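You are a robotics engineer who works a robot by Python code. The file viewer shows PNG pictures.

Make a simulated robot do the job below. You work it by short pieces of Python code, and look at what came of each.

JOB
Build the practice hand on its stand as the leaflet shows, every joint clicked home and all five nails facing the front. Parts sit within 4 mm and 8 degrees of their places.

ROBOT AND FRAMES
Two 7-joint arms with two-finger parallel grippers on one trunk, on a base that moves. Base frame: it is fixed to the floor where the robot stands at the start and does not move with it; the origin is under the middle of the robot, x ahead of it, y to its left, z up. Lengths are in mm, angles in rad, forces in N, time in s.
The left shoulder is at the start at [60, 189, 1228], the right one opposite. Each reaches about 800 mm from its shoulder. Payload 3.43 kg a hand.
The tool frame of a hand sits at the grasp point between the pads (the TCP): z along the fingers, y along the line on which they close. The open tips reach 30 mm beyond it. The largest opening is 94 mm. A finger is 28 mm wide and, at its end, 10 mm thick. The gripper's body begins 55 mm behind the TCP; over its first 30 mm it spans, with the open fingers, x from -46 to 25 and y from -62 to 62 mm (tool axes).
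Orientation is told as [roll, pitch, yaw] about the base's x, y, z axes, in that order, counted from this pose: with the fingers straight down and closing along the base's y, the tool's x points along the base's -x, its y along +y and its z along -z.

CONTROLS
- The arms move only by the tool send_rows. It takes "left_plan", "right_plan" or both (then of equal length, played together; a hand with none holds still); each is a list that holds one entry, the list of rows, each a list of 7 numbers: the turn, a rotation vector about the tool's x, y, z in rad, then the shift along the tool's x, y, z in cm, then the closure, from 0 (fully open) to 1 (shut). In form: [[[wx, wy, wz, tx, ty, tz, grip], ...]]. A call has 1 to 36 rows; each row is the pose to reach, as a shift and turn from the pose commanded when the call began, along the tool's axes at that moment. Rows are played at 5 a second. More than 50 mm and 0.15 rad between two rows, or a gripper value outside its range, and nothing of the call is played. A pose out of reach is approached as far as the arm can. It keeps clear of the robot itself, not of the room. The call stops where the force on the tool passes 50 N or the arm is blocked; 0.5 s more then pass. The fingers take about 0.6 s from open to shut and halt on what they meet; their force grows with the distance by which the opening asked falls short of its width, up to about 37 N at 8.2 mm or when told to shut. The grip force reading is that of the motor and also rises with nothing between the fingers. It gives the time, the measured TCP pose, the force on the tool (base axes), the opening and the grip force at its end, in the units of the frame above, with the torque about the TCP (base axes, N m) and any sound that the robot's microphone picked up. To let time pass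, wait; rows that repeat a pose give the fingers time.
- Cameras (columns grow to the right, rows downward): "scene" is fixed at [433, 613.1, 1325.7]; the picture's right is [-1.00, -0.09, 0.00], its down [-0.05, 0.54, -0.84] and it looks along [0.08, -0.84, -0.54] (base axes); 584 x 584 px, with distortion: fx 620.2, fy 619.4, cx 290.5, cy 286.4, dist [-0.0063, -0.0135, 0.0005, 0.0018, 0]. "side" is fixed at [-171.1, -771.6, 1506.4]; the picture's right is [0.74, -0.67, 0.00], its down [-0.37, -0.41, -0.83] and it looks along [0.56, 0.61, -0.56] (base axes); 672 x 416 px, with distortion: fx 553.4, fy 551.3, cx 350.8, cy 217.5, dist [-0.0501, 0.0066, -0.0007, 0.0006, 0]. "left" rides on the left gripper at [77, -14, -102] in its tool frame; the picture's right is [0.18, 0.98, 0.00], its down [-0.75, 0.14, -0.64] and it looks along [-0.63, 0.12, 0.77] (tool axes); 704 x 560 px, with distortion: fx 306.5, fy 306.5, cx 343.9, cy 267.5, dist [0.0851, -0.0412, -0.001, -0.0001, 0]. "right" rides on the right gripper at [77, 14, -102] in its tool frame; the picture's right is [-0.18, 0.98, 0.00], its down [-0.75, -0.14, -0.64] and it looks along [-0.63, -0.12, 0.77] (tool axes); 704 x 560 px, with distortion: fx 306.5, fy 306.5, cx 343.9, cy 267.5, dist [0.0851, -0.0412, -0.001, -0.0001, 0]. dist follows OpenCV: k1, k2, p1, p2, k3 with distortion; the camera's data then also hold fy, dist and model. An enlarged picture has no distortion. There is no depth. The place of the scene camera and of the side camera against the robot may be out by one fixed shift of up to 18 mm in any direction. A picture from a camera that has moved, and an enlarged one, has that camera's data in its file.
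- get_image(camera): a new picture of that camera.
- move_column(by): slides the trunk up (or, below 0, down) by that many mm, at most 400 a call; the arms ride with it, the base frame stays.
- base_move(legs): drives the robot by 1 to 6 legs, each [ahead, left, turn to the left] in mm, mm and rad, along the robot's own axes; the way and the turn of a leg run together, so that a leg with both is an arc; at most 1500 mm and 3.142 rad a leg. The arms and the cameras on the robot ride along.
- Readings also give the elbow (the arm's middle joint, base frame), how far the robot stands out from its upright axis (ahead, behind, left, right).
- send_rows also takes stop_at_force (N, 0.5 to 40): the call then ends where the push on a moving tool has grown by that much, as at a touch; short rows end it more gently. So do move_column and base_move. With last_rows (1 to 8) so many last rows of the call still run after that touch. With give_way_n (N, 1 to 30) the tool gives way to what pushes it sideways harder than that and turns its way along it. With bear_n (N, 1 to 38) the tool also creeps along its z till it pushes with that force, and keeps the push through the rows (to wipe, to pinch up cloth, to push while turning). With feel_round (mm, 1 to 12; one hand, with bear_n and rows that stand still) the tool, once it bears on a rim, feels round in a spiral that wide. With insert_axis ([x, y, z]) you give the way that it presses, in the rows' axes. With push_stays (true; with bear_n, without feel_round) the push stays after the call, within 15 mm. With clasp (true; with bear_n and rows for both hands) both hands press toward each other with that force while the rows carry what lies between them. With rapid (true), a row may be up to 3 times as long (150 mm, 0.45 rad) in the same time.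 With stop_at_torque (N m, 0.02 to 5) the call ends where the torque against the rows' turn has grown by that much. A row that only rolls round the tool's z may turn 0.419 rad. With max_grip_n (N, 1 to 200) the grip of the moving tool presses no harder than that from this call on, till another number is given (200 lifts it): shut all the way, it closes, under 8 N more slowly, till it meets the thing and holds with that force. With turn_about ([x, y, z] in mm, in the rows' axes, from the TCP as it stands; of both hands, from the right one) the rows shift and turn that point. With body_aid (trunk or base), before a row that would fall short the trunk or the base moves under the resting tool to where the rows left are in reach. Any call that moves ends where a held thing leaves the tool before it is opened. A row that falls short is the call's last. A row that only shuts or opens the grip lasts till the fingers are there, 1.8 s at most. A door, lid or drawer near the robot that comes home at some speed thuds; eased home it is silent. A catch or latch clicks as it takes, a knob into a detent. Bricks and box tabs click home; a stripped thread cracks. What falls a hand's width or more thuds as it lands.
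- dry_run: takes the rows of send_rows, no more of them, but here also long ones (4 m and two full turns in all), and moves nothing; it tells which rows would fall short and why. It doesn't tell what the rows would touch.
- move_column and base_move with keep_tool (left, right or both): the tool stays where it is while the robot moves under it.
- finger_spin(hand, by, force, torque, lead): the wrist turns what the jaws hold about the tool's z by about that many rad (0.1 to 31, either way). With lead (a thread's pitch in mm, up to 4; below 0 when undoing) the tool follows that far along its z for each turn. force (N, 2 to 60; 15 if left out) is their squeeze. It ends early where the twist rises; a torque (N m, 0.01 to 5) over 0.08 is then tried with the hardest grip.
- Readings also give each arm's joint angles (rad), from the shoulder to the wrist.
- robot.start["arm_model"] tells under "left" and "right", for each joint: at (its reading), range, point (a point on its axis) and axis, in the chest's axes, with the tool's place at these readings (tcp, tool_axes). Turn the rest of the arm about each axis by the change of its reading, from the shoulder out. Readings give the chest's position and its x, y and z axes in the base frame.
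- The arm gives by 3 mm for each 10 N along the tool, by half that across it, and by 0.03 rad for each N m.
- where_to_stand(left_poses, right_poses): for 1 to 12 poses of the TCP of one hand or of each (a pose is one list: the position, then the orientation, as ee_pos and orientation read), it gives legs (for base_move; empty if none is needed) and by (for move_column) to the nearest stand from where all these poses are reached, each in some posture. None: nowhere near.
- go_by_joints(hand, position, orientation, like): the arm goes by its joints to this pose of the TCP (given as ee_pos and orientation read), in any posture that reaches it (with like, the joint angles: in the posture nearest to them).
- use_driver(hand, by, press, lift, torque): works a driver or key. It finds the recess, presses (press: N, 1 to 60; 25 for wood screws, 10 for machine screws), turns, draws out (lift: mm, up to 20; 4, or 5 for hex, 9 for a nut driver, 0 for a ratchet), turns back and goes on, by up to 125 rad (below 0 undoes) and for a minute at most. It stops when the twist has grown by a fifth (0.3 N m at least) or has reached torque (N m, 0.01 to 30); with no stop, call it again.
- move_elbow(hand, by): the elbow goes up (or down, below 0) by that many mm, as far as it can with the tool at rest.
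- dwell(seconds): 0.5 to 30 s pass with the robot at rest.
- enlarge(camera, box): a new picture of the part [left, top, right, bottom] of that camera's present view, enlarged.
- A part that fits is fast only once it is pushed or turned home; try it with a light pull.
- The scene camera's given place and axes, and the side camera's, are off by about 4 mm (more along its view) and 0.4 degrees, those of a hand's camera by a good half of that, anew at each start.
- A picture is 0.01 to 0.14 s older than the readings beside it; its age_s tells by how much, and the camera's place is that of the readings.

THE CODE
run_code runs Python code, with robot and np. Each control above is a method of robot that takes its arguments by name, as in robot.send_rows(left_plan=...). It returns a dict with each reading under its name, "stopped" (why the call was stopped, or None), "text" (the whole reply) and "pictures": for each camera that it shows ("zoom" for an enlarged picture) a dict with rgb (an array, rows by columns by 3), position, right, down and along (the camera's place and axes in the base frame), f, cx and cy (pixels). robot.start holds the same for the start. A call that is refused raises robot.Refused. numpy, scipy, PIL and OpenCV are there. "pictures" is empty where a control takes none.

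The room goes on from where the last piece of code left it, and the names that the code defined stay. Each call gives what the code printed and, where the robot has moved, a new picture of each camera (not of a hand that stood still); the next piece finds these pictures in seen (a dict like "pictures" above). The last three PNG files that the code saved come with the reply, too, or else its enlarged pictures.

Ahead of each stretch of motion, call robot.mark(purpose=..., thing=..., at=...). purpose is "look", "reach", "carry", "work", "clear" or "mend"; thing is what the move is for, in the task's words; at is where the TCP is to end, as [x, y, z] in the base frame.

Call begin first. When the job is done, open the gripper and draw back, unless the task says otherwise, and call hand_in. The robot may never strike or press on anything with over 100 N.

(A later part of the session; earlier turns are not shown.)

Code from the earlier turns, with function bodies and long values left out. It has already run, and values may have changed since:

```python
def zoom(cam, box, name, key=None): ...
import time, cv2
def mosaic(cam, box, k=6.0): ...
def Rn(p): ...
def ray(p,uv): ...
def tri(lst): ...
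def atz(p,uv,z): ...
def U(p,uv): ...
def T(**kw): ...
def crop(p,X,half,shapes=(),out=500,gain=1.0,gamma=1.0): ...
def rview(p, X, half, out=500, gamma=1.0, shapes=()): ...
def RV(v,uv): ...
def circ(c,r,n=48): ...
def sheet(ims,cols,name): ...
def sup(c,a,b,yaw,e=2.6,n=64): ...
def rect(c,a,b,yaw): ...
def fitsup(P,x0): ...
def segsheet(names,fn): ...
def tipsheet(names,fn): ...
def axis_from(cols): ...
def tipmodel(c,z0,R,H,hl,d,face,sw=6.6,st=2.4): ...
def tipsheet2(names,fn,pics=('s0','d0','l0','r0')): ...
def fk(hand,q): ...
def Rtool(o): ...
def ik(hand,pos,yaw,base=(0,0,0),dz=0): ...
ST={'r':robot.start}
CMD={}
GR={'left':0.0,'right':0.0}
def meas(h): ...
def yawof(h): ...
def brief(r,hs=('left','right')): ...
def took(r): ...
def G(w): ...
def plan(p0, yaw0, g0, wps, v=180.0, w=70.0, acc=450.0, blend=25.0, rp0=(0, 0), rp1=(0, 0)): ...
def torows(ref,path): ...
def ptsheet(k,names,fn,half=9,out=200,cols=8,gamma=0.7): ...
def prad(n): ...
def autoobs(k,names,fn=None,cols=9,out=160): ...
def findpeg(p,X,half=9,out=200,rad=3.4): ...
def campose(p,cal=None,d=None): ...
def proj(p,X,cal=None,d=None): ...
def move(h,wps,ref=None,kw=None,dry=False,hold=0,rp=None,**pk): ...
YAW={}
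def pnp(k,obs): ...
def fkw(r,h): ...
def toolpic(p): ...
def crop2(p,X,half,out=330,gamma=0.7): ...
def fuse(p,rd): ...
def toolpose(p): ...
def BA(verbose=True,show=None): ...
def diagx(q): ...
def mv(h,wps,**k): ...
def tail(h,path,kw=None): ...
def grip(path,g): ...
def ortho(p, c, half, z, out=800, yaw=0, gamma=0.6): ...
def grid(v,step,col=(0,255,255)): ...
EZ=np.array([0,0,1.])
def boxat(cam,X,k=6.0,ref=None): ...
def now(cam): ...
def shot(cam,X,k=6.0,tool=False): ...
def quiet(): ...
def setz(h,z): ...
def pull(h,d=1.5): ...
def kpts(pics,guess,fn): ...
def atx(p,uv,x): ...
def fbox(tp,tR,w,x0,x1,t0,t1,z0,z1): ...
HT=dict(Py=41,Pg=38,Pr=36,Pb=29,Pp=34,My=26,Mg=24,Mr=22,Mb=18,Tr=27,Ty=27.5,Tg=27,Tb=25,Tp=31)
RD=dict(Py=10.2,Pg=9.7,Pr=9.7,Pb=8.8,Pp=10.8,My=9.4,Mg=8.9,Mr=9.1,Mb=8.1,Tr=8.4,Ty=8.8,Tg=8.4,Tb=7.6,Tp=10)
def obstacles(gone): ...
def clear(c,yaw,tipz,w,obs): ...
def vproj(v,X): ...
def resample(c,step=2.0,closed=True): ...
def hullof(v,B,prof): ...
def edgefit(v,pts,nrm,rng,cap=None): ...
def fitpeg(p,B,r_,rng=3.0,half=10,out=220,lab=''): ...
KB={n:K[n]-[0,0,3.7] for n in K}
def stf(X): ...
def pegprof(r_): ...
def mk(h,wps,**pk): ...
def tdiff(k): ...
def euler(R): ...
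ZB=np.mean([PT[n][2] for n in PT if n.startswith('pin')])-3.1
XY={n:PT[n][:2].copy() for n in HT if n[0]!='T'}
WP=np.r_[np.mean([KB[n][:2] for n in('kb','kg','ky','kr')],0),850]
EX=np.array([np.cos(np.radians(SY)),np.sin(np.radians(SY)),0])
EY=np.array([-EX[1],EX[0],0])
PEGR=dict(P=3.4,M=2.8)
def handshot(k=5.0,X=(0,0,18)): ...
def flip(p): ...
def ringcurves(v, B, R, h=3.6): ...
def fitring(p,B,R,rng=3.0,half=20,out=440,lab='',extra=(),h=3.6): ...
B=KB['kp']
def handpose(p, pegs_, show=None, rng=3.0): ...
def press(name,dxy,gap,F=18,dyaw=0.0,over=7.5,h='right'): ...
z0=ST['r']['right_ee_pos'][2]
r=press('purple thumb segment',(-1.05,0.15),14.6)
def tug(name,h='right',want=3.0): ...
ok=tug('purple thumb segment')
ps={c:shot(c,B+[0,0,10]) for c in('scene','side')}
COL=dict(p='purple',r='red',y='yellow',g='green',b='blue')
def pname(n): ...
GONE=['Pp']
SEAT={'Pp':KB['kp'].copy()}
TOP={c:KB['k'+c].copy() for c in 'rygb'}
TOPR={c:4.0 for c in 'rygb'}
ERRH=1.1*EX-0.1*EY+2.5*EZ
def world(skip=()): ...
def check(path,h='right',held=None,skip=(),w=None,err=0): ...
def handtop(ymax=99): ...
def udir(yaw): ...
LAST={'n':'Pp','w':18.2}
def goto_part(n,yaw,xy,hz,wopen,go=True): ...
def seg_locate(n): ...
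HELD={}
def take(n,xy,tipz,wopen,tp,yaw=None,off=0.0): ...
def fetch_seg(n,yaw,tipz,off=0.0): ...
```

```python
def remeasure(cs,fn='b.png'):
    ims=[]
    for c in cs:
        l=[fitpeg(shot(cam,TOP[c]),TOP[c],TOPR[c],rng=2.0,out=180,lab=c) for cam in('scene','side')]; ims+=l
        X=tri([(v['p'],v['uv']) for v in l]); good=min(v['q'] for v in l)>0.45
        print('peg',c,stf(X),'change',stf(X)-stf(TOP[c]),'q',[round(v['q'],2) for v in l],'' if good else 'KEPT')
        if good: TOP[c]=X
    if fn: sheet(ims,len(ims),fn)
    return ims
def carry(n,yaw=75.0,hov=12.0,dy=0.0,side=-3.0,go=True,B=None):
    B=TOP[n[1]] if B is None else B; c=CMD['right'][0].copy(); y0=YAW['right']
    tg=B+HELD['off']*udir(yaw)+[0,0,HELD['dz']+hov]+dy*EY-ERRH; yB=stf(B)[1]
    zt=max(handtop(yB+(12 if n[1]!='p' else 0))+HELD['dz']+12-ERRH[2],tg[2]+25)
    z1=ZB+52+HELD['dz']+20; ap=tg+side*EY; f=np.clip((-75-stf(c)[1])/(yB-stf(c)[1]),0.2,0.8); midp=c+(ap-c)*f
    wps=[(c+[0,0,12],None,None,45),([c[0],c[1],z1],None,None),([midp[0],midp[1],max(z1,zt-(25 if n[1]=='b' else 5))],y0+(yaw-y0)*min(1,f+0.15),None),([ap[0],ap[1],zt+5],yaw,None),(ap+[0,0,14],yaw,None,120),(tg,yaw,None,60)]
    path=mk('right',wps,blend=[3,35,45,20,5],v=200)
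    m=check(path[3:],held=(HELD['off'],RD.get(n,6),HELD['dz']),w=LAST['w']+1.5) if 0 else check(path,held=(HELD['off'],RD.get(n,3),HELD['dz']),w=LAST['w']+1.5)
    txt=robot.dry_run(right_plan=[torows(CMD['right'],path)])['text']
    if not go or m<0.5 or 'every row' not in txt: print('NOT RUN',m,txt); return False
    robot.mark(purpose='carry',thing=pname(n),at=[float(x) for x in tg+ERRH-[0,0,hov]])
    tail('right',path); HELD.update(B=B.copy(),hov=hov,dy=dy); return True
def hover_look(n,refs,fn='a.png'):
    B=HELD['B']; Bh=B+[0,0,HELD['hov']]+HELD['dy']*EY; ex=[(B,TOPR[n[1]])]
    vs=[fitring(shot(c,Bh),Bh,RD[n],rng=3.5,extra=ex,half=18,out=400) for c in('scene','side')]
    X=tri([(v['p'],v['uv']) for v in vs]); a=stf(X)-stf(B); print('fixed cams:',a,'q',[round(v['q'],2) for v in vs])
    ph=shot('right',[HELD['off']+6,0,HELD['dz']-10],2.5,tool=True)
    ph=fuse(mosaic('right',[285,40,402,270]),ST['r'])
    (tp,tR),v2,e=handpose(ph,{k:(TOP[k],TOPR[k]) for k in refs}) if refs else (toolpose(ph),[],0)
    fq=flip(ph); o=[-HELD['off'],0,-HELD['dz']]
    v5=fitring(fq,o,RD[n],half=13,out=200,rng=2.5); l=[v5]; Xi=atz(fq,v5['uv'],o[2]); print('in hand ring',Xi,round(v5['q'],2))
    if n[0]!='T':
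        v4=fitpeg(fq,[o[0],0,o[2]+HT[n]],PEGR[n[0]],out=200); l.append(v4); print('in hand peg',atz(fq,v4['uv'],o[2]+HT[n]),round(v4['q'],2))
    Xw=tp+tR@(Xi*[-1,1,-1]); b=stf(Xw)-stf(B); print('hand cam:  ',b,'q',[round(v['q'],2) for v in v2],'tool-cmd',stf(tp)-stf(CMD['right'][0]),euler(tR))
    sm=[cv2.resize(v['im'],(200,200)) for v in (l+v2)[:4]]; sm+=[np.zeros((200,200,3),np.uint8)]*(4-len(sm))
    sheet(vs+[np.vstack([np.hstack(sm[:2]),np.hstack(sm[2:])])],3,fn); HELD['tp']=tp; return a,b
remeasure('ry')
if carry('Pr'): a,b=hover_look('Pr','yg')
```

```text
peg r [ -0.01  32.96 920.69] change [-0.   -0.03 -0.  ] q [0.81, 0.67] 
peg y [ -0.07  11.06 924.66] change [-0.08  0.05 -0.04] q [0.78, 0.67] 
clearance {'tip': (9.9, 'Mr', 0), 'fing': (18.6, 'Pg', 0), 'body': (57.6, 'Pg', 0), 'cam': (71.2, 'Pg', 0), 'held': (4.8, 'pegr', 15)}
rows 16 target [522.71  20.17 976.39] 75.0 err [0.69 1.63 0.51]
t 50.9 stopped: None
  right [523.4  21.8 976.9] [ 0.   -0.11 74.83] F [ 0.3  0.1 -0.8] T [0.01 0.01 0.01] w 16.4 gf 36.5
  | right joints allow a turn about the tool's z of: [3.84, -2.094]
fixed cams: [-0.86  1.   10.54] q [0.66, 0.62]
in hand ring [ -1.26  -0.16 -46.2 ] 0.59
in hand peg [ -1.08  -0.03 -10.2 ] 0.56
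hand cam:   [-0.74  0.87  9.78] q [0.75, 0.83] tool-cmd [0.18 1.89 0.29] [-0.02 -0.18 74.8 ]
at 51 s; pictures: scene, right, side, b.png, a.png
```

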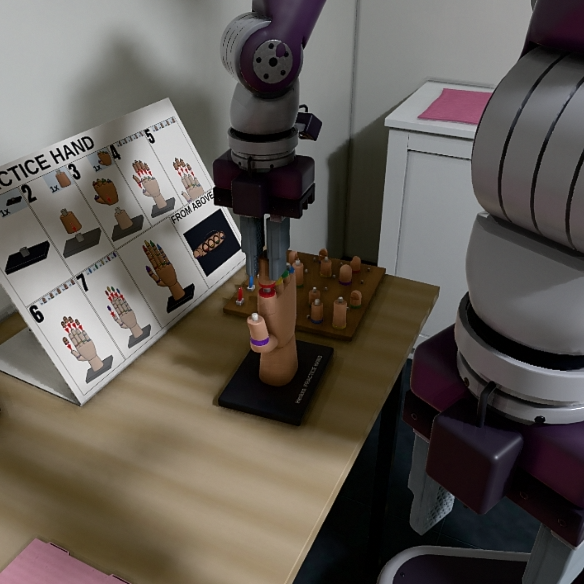

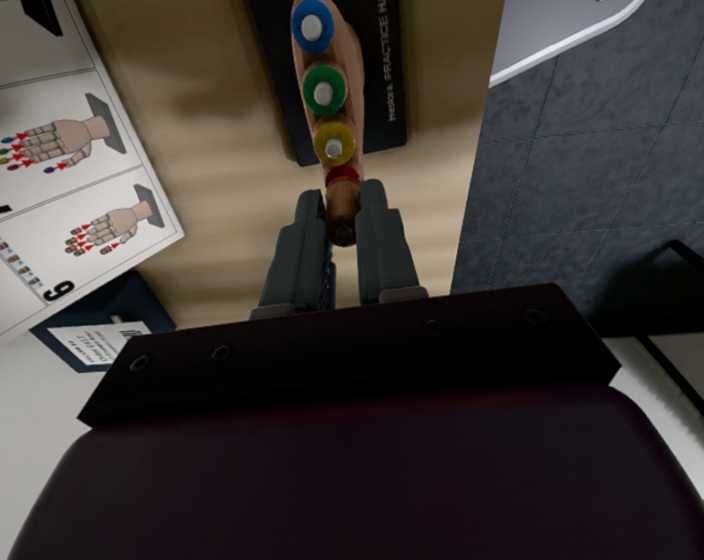

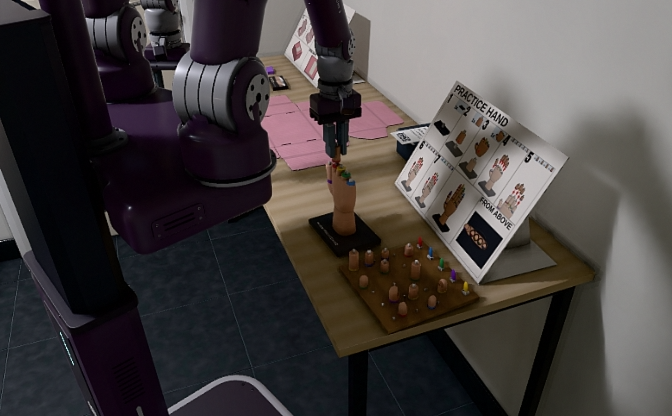

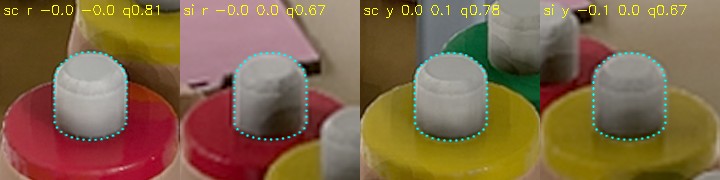

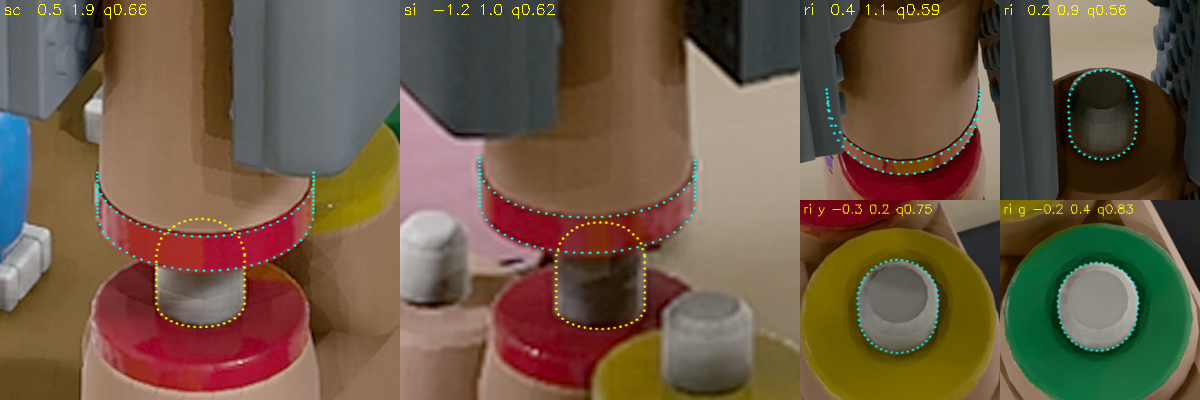

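```python
def seat(n,a,F=18,dyaw=0.0):
    z0=ST['r']['right_ee_pos'][2]; r=press(pname(n),(-a[0],-a[1]),a[2],F,dyaw); snap='snap' in r['text'] or 'click' in r['text']
    print('sank %.1f of %.1f, snap %s'%(z0-r['right_ee_pos'][2],a[2],snap))
    if not snap: return False
    ok=tug(pname(n))
    if ok:
        SEAT[n]=HELD['B'].copy()
        if n[0] in 'PM': TOP[n[1]]=HELD['B']+[0,0,HT[n]]; TOPR[n[1]]=PEGR[n[0]]
    return ok
ERRH=0.5*EX+0.8*EY+1.0*EZ
ok=seat('Pr',(a+b)/2); print(ok)
ps={c:shot(c,HELD['B']+[0,0,10]) for c in('scene','side')}
sheet([fitring(ps[c],HELD['B'],RD['Pr'],rng=1.5,out=300) for c in ps],2,'a.png')
```

```text
rows 4 target [523.25  19.06 958.73] 75.0 err [0.05 0.14 9.27]
t 52.6 stopped: stopped in row 4 (right hand): the force on the tool changed by as much as was asked; the commanded pose now lies on the row's line, as far along as the tool got
  right [523.3  19.2 968. ] [ 0.06 -0.23 74.83] F [-0.5  1.8  1.8] T [0.1 0.  0. ] w 16.4 gf 37.0
  | right joints allow a turn about the tool's z of: [3.84, -2.094] | heard: snap | stopped in row 4 (right hand): the force on the tool changed by as much as was asked; the commanded pose now lies on the row's line, as far along as the tool got
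sank 8.9 of 10.2, snap True
rows 3 target [523.25  19.06 967.83] 75.0 err [0.05 0.04 0.27]
t 53.2 stopped: None
  right [523.3  19.1 968.1] [ 0.11 -0.29 74.66] F [-0.9  3.  -0.4] T [0.13 0.   0.02] w 16.4 gf 37.2
  | right joints allow a turn about the tool's z of: [3.84, -2.094]
TUG 1.6 mm asked, rose 0.1, Fz -0.4
False
at 53 s; pictures: scene, right, side, a.png
```

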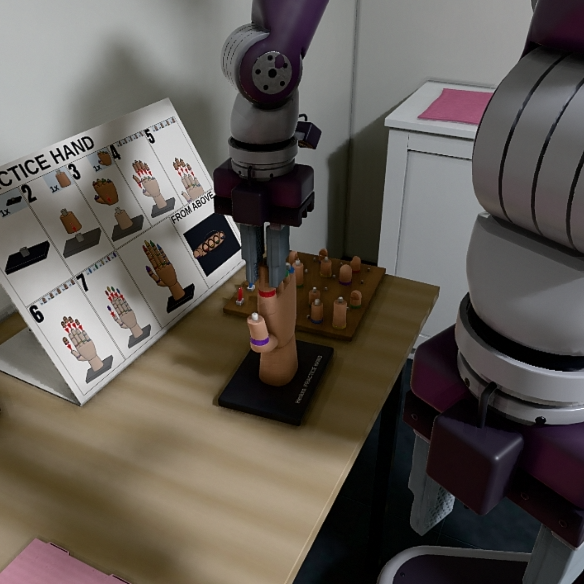

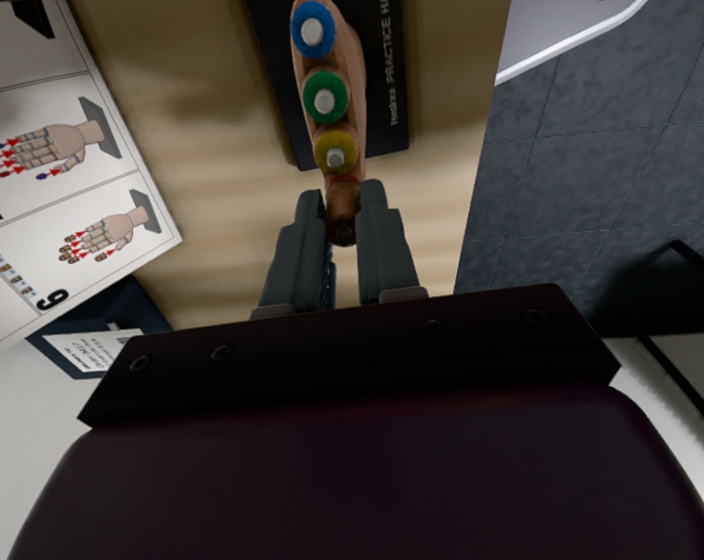

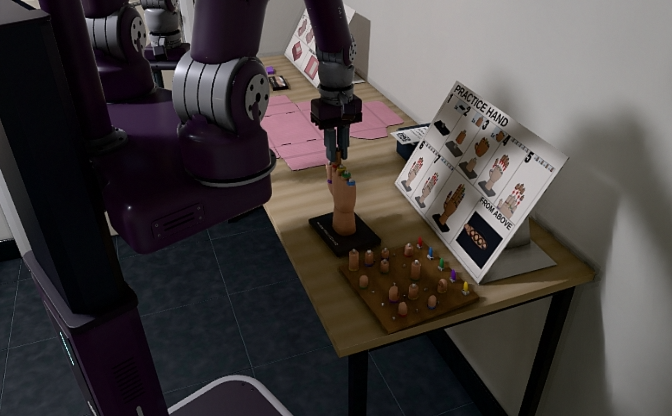

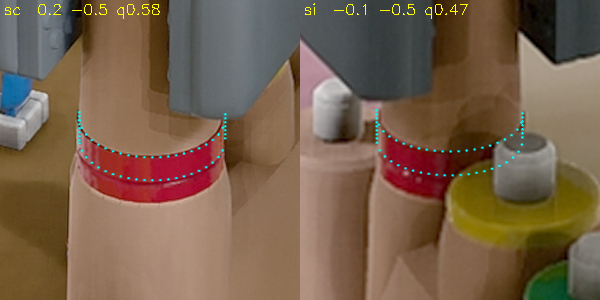

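```python
def tug(name,h='right',want=3.0):
    z0=ST['r'][h+'_ee_pos'][2]; tot=0
    for it in range(2):
        fz=ST['r'][h+'_wrist_force'][2]; d=float(np.clip((fz+want)/(2.2 if it==0 else 2.6),0.8,3.2)); tot+=d
        robot.mark(purpose='work',thing=name,at=[float(x) for x in CMD[h][0]+[0,0,d]])
        r=pull(h,d); dz=r[h+'_ee_pos'][2]-z0; f=r[h+'_wrist_force'][2]
        if f<-1.4 or dz>0.9: break
    print('TUG %.1f mm asked, rose %.1f, Fz %.1f'%(tot,dz,f)); return f<-1.4 and dz<0.9
ok=tug(pname('Pr')); print(ok)
if ok:
    n='Pr'; SEAT[n]=HELD['B'].copy(); TOP['r']=HELD['B']+[0,0,HT[n]]; TOPR['r']=3.4
    obs=obstacles(GONE+['Py']); print([(y,round(clear(XY['Py'],y,22,29.4,obs)[0],1)) for y in range(0,150,10)])
    fetch_seg('Py',130,22)
```

```text
rows 3 target [523.25  19.06 969.01] 75.0 err [ 0.05 -0.16 -0.81]
t 53.9 stopped: None
  right [523.3  18.9 968.2] [ 0.11 -0.29 74.66] F [ 0.1  4.9 -5.8] T [ 0.18 -0.04  0.02] w 16.4 gf 37.0
  | right joints allow a turn about the tool's z of: [3.84, -2.094]
TUG 1.2 mm asked, rose 0.1, Fz -5.8
True
[(0, np.float64(10.3)), (10, np.float64(8.0)), (20, np.float64(4.7)), (30, np.float64(0.6)), (40, np.float64(-2.6)), (50, np.float64(-1.9)), (60, np.float64(-0.0)), (70, np.float64(0.8)), (80, np.float64(0.6)), (90, np.float64(-0.7)), (100, np.float64(-2.8)), (110, np.float64(-1.5)), (120, np.float64(2.5)), (130, np.float64(6.3)), (140, np.float64(9.1))]
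clearance {'tip': (4.3, 'Pr', 0), 'fing': (11.1, 'pegr', 0), 'body': (31.5, 'palm', 13), 'cam': (85.8, 'pegr', 0)}
rows 14 target [ 438.48 -127.58  854.39] 130.0 err [ 0.02 -0.62  0.31]
t 58.7 stopped: None
  right [ 438.5 -128.2  854.7] [  0.06  -0.06 129.72] F [-0.4 -0.3  0.7] T [-0.01  0.02  0.01] w 29.6 gf 0.0
  | right joints allow a turn about the tool's z of: [6.283, -3.665]
tool-cmd [-0.1  -0.44 -0.54] eul [  0.05  -0.13 129.77] q 0.726556298115907
clearance {'tip': (6.3, 'Pb', 3), 'fing': (16.4, 'Pb', 3), 'body': (31.5, 'palm', 1), 'cam': (76.3, 'Pg', 3)}
rows 5 target [ 438.48 -127.58  822.19] 130.0 err [-0.48  1.78  0.21]
t 60.4 stopped: None
  right [ 438.  -125.8  822.4] [  0.11  -0.06 130.23] F [-1.1  0.7  0.2] T [0.03 0.01 0.01] w 16.9 gf 37.2
  | right joints allow a turn about the tool's z of: [6.283, -3.665]
at 60 s; pictures: scene, right, side, a.png
```

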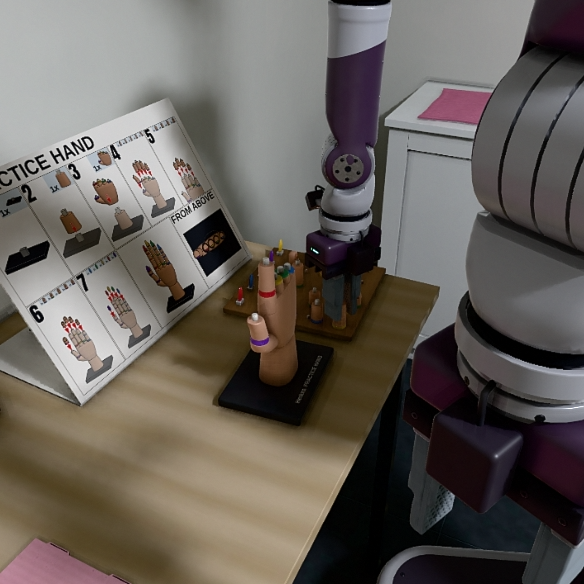

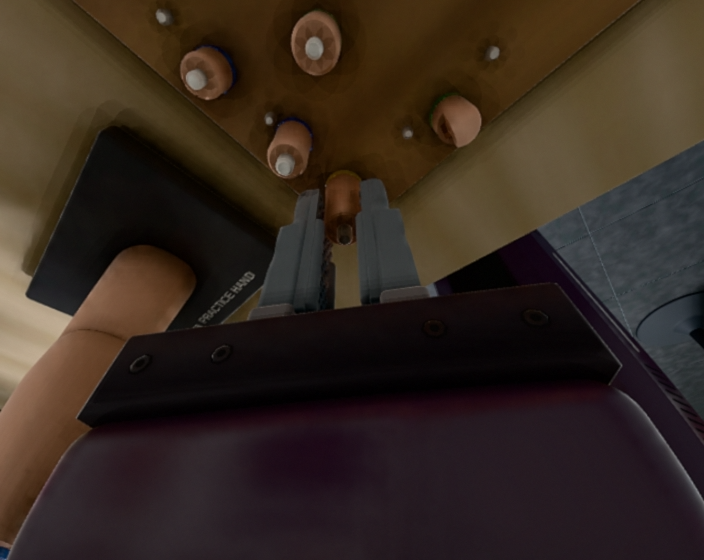

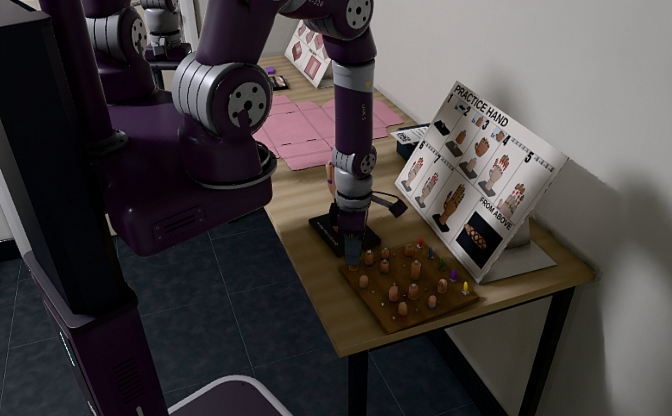

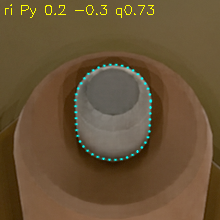

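```python
remeasure('pryg')
if carry('Py',dy=-0.7,side=-4): a,b=hover_look('Py','gb')
```

```text
peg p [  0.15  69.07 904.82] change [0.31 0.03 0.02] q [0.77, 0.63] 
peg r [ -1.04  35.46 958.25] change [-1.03  2.5   1.56] q [0.73, 0.29] KEPT
peg y [ -1.24  12.25 925.08] change [-1.17  1.2   0.43] q [0.37, 0.22] KEPT
peg g [ -0.88  -8.66 922.19] change [-0.89  2.29  1.47] q [0.7, 0.35] KEPT
clearance {'tip': (3.7, 'Pr', 15), 'fing': (17.2, 'Pb', 0), 'body': (31.5, 'palm', 0), 'cam': (77.3, 'Pg', 0), 'held': (3.2, 'Pr', 15)}
rows 16 target [517.15  -2.67 987.86] 75.0 err [-0.25  1.87  1.54]
t 64.0 stopped: None
  right [516.9  -0.8 989.4] [-0.06 -0.17 75.06] F [0.  0.2 0. ] T [0.04 0.   0.  ] w 16.9 gf 37.0
  | right joints allow a turn about the tool's z of: [3.84, -2.094]
fixed cams: [-0.31 -1.15 12.38] q [0.37, 0.58]
in hand ring [ -1.36  -0.1  -52.2 ] 0.63
in hand peg [ -1.56   0.03 -11.2 ] 0.55
hand cam:   [-0.45 -1.35 12.28] q [0.8, 0.83] tool-cmd [-0.14  1.35  1.29] [-0.1  -0.17 75.03]
at 64 s; pictures: scene, right, side, b.png, a.png
```

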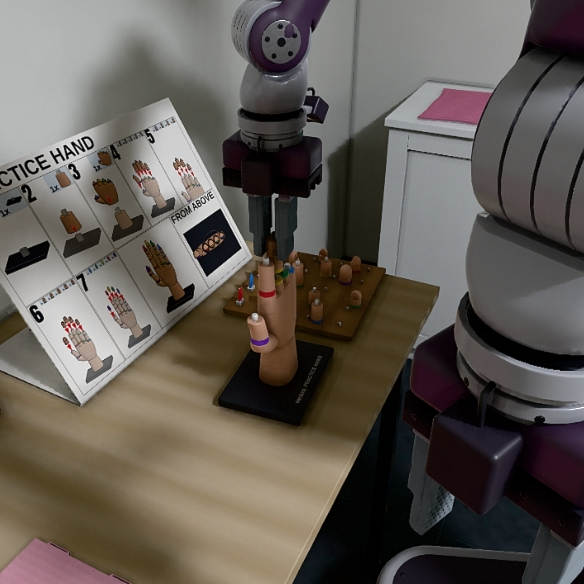

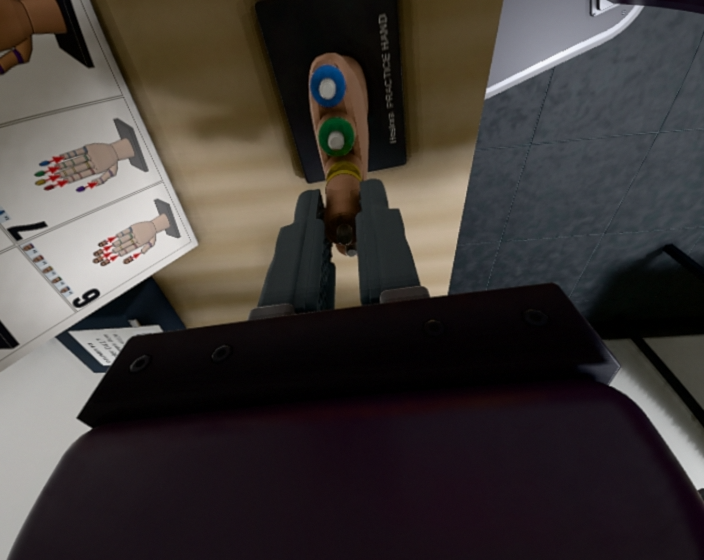

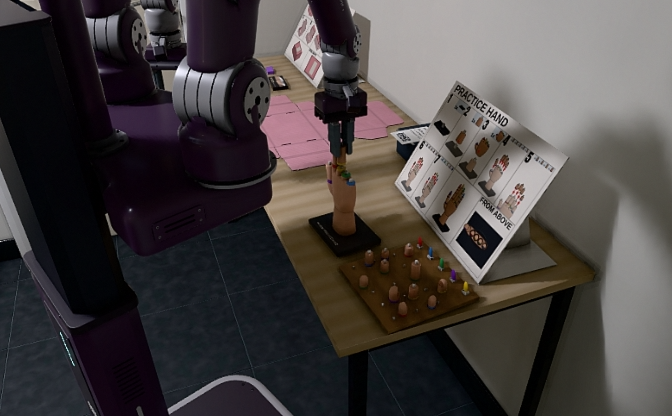

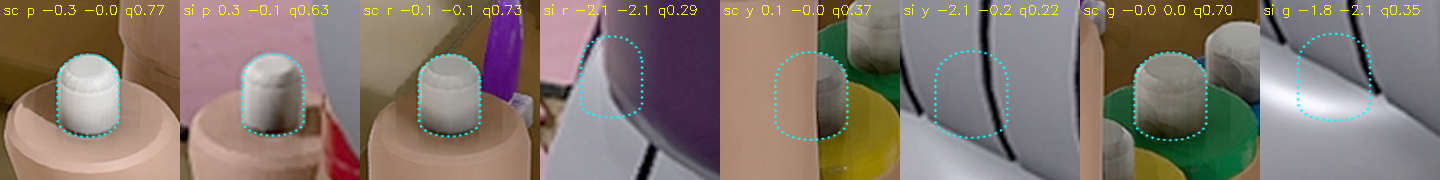

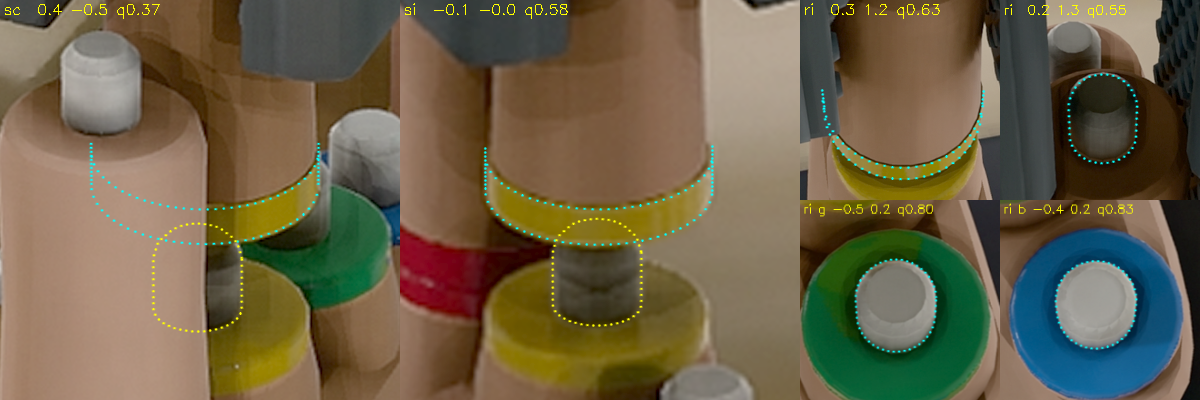

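```python
def joint(n):
    ps={c:shot(c,HELD['B']+[0,0,10]) for c in('scene','side')}
    sheet([fitring(ps[c],HELD['B'],RD[n],rng=1.5,out=300) for c in ps],2,'c.png')
ok=seat('Py',(a+b)/2); joint('Py'); print(ok)
if ok: fetch_seg('Pg',75,18)
```

```text
rows 5 target [517.84  -1.56 968.03] 75.0 err [ 0.56  1.06 10.17]
t 65.8 stopped: stopped in row 5 (right hand): the force on the tool changed by as much as was asked; the commanded pose now lies on the row's line, as far along as the tool got
  right [518.4  -0.5 978.2] [-0.06 -0.23 75.11] F [0.6 0.3 2.3] T [ 0.03 -0.02  0.01] w 16.9 gf 36.8
  | right joints allow a turn about the tool's z of: [3.84, -2.094] | heard: snap | stopped in row 5 (right hand): the force on the tool changed by as much as was asked; the commanded pose now lies on the row's line, as far along as the tool got
sank 11.2 of 12.3, snap True
rows 3 target [517.84  -1.56 977.93] 75.0 err [0.56 0.86 0.37]
t 66.5 stopped: None
  right [518.4  -0.7 978.3] [ 0.   -0.23 75.11] F [ 0.8  0.2 -6.3] T [ 0.05 -0.01 -0.02] w 16.9 gf 37.3
  | right joints allow a turn about the tool's z of: [3.84, -2.094]
TUG 2.4 mm asked, rose 0.1, Fz -6.3
True
clearance {'tip': (3.9, 'Py', 1), 'fing': (11.1, 'pegy', 0), 'body': (62.5, 'pegy', 0), 'cam': (85.5, 'pegy', 0)}
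rows 14 target [ 508.19 -232.68  851.39] 75.0 err [0.51 0.88 1.31]
t 71.4 stopped: None
  right [ 508.7 -231.8  852.7] [-0.06 -0.06 75.06] F [0.5 0.4 0.4] T [-0.02 -0.01  0.01] w 29.1 gf 0.1
  | right joints allow a turn about the tool's z of: [4.538, -1.396]
tool-cmd [-1.07  1.48  0.53] eul [-0.05 -0.08 75.04] q 0.7245795616007814
clearance {'tip': (22.4, 'My', 3), 'fing': (28.3, 'My', 3), 'body': (71.1, 'My', 3), 'cam': (84.2, 'My', 3)}
rows 5 target [ 508.19 -232.68  818.19] 75.0 err [ 1.91 -1.92 -0.19]
t 73.1 stopped: None
  right [ 510.1 -234.6  818. ] [ 0.   -0.06 75.06] F [-0.1 -0.1  0.4] T [ 0.    0.03 -0.02] w 16.0 gf 36.7
  | right joints allow a turn about the tool's z of: [4.538, -1.396]
at 73 s; pictures: scene, right, side, c.png, a.png
```

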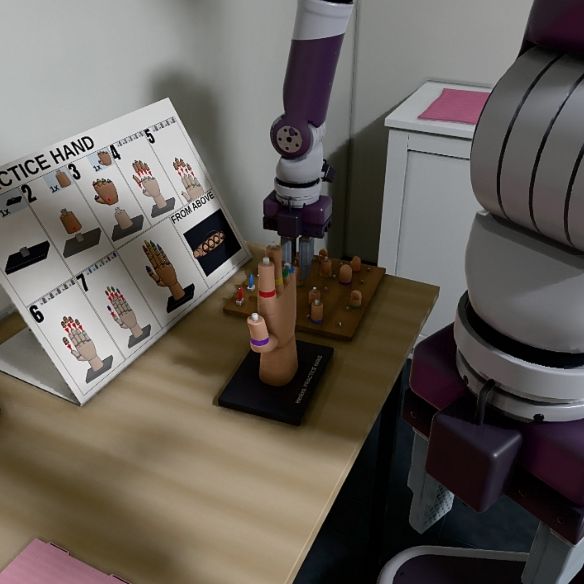

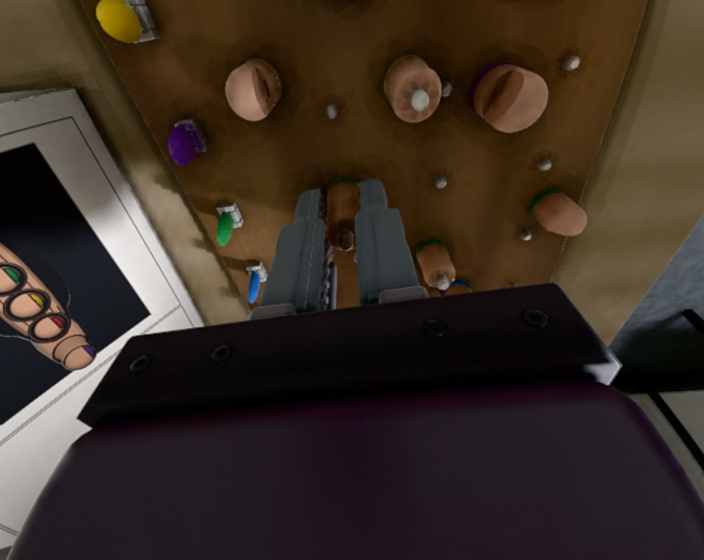

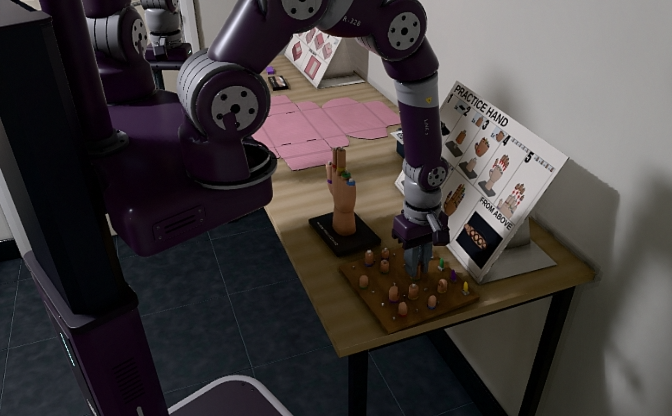

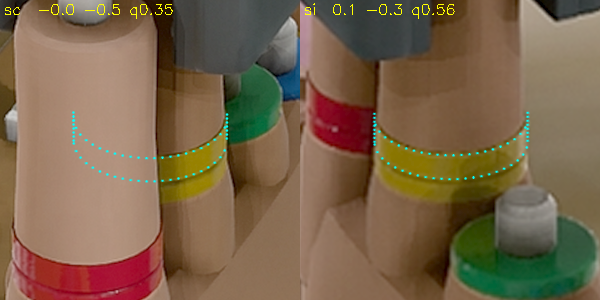

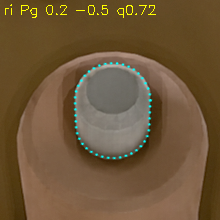

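```python
def tug(name,h='right',want=3.0):
    z0=ST['r'][h+'_ee_pos'][2]; tot=0
    for it in range(2):
        fz=ST['r'][h+'_wrist_force'][2]; d=float(np.clip((fz+want)/(2.6 if it==0 else 4.0),0.6,3.0)); tot+=d
        robot.mark(purpose='work',thing=name,at=[float(x) for x in CMD[h][0]+[0,0,d]])
        r=pull(h,d); dz=r[h+'_ee_pos'][2]-z0; f=r[h+'_wrist_force'][2]
        if f<-1.4 or dz>0.9: break
    print('TUG %.1f mm asked, rose %.1f, Fz %.1f'%(tot,dz,f)); return f<-1.4 and dz<0.9
def brief(r,hs=('left','right')):
    for h in hs: print('  t',r['time'],h,np.array(r[h+'_ee_pos']),np.degrees(r[h+'_orientation']),'F',np.array(r[h+'_wrist_force']),'w',r[h+'_gripper_width'],'gf',r[h+'_finger_force'])
    skip=('time','left_','right_','trunk travel','robot x','stands out','chest','left joints','right joints')
    ex=[l[:110] for l in r['text'].split('\n') if l.strip() and not l.startswith(skip)]
    if ex: print('  |',' | '.join(ex))
remeasure('rygb')
if carry('Pg',dy=-0.7,side=-4): a,b=hover_look('Pg','b')
```

```text
peg r [  0.02  33.05 956.75] change [0.03 0.09 0.06] q [0.74, 0.51] 
peg y [  0.01  11.07 965.73] change [0.09 0.02 0.07] q [0.52, 0.58] 
peg g [ -0.12 -11.06 920.69] change [-0.13 -0.1  -0.04] q [0.36, 0.66] KEPT
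peg b [ -0.09 -33.03 912.76] change [-0.07  0.   -0.03] q [0.64, 0.66] 
clearance {'tip': (2.4, 'Py', 14), 'fing': (9.7, 'pegy', 14), 'body': (63.0, 'pegy', 14), 'cam': (85.2, 'My', 0), 'held': (3.3, 'Py', 14)}
rows 15 target [511.53 -23.96 979.92] 75.0 err [-0.43  0.36  0.88]
  t 76.6 right [511.1 -23.6 980.8] [ 0.   -0.06 75.06] F [0.4 0.2 0. ] w 16.0 gf 37.0
fixed cams: [-0.2  -0.13 11.97] q [0.38, 0.57]
in hand ring [  1.06  -0.01 -48.2 ] 0.57
in hand peg [  1.08  -0.01 -10.2 ] 0.6
hand cam:   [-0.4  -0.14 11.71] q [0.81] tool-cmd [0.06 0.25 0.71] [-0.05 -0.06 75.03]
at 77 s; pictures: scene, right, side, b.png, a.png
```

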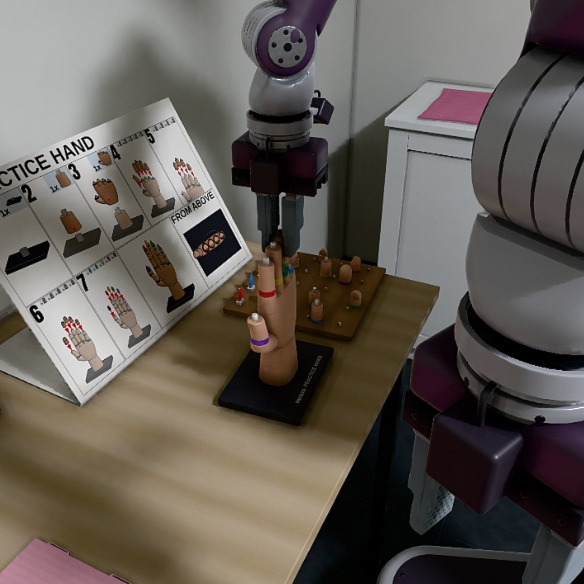

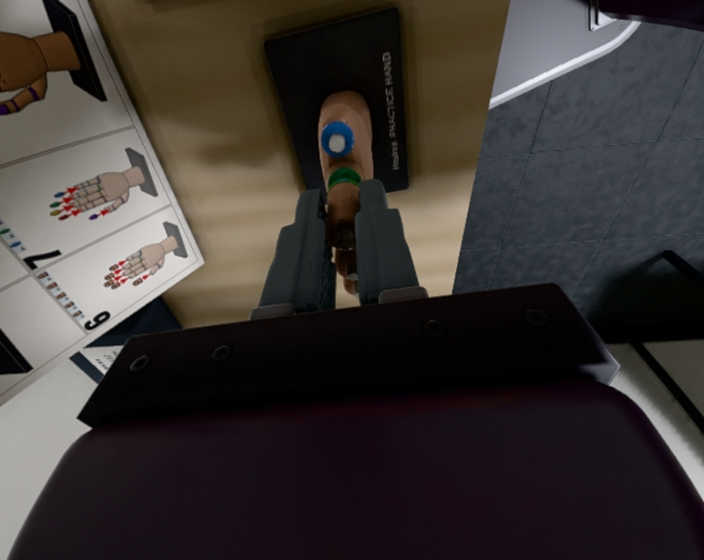

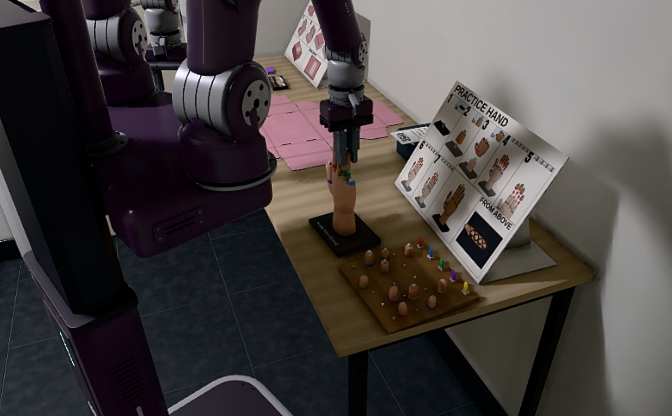

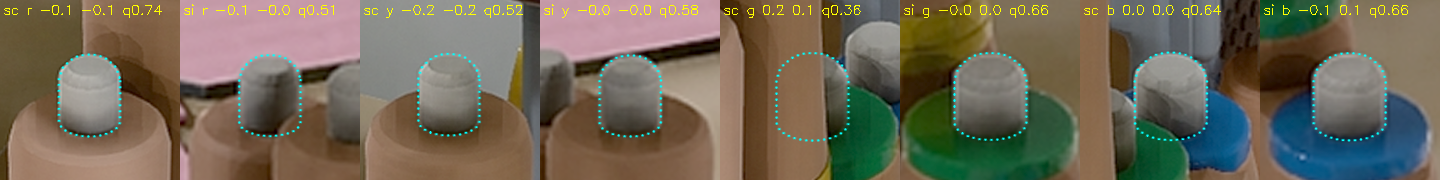

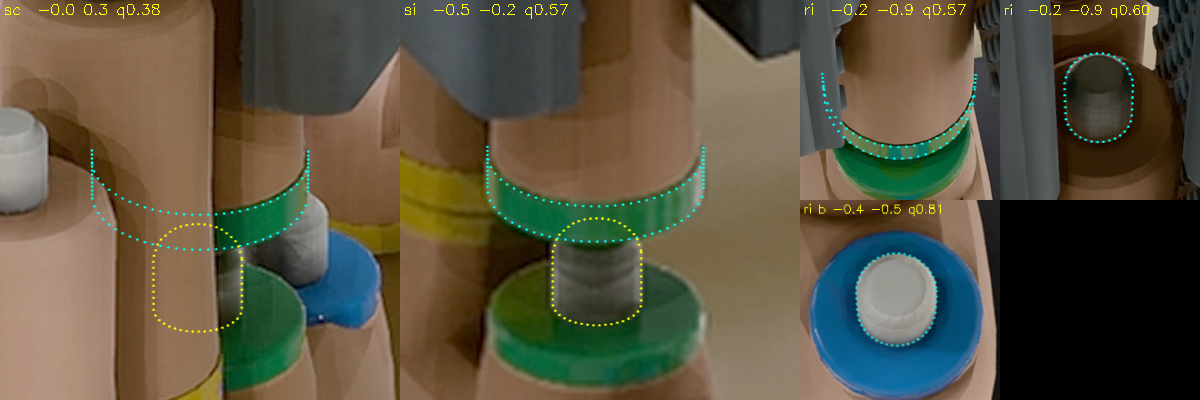

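```python
def fetch_seg(n,yaw,tipz,off=0.0,extra=9):
    wopen=2*RD[n]+extra; xy=XY[n]+off*udir(yaw)[:2]
    if not goto_part(n,yaw,xy,ZB+HT[n]+7.2+6+30.2,wopen): return False
    tp,tR,v=seg_locate(n); sheet(v,1,'a.png')
    if v[0]['q']<0.5: print('poor fit'); return False
    c=CMD['right'][0]; return take(n,xy,tipz,wopen,c+(tp-c)*[0.5,0.5,0.7],off=off)
ok=seat('Pg',(a+b)/2); joint('Pg'); print(ok)
if ok: fetch_seg('Pb',78,12,off=-3)
```

```text
rows 5 target [511.85 -23.91 960.59] 75.0 err [ 0.65 -0.09 10.11]
  t 78.3 right [512.5 -24.  970.7] [ 0.11  0.   75.  ] F [-1.4  0.1  2.1] w 16.0 gf 37.1
  | heard: snap | stopped in row 5 (right hand): the force on the tool changed by as much as was asked; the commanded pose now l
sank 10.1 of 11.8, snap True
rows 3 target [511.85 -23.91 970.05] 75.0 err [ 0.75 -0.19  0.75]
  t 79.0 right [512.6 -24.1 970.8] [ 0.11  0.   75.  ] F [-1.7  0.5 -3.6] w 16.0 gf 36.7
TUG 2.0 mm asked, rose 0.1, Fz -3.6
True
clearance {'tip': (4.0, 'Pg', 0), 'fing': (6.7, 'Py', 0), 'body': (40.6, 'pegg', 5), 'cam': (85.1, 'pegg', 0)}
rows 11 target [ 471.23 -140.84  842.39] 78.0 err [0.47 0.24 0.91]
  t 82.6 right [ 471.7 -140.6  843.3] [-0.06 -0.17 77.98] F [-0.2  0.6  0.1] w 27.2 gf 0.0
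tool-cmd [0.69 0.56 0.08] eul [-0.1  -0.2  77.99] q 0.7062182106953051
clearance {'tip': (5.5, 'pinJ', 3), 'fing': (15.4, 'Mb', 3), 'body': (43.4, 'palm', 0), 'cam': (78.3, 'My', 3)}
rows 5 target [ 471.23 -140.84  812.19] 78.0 err [ 0.87 -0.86  0.31]
  t 84.2 right [ 472.1 -141.7  812.5] [-0.06 -0.17 77.98] F [0.1 0.5 0.3] w 14.6 gf 37.9
at 84 s; pictures: scene, right, side, c.png, a.png
```

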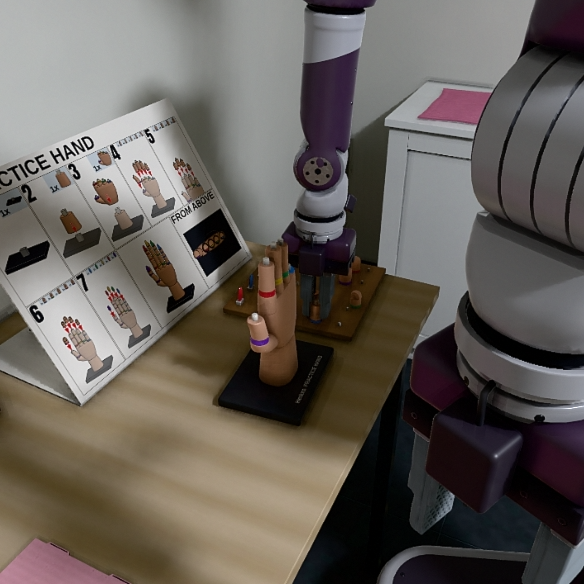

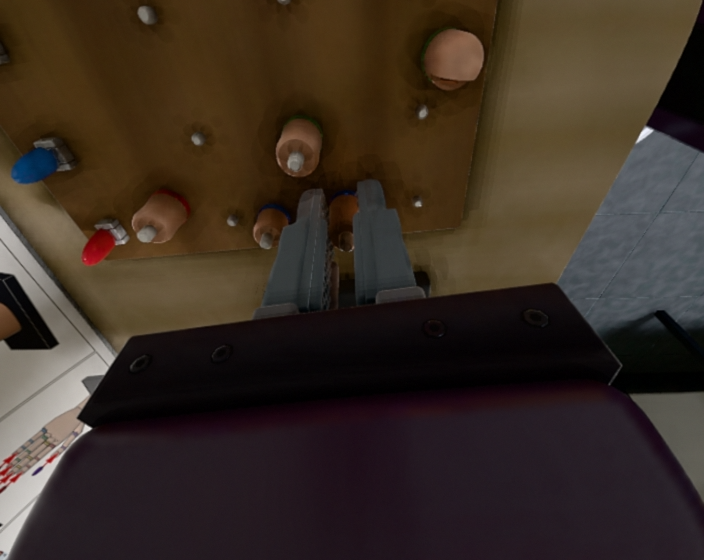

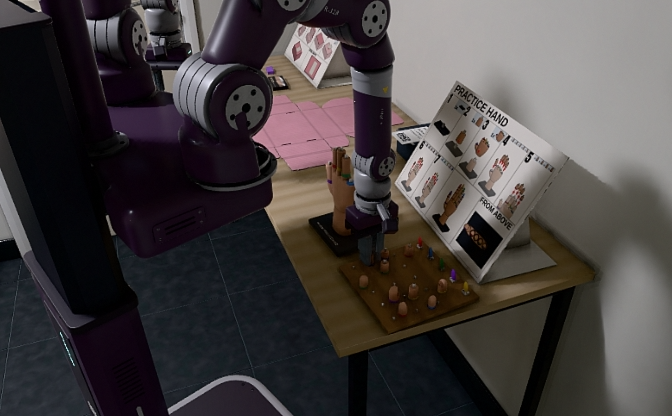

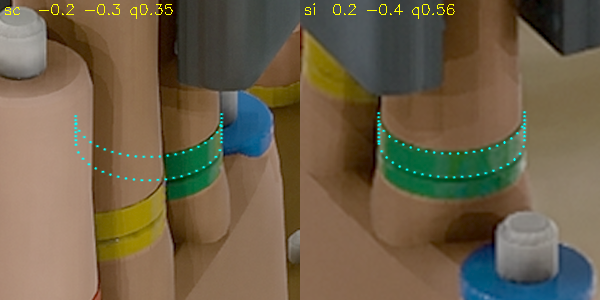

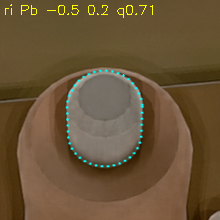

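```python
ERRH=0.3*EX+0.5*EY+1.0*EZ
if carry('Pb',dy=-0.7,side=-4): a,b=hover_look('Pb','')
```

```text
clearance {'tip': (4.8, 'Pg', 12), 'fing': (6.7, 'Pg', 12), 'body': (43.2, 'palm', 3), 'cam': (79.3, 'My', 0), 'held': (1.9, 'pinJ', 0)}
rows 13 target [505.21 -47.92 965.96] 75.0 err [0.09 0.62 0.34]
  t 87.4 right [505.3 -47.3 966.3] [ 0.   -0.11 75.11] F [ 0.1 -0.6  0.8] w 14.6 gf 37.3
fixed cams: [ 0.49  0.05 12.19] q [0.33, 0.52]
in hand ring [  3.69  -0.15 -42.2 ] 0.53
in hand peg [  3.91  -0.26 -13.2 ] 0.59
hand cam:   [ 0.18  0.42 10.77] q [] tool-cmd [ 0.34  0.82 -0.24] [ 0.02 -0.15 75.05]
at 87 s; pictures: scene, right, side, a.png
```

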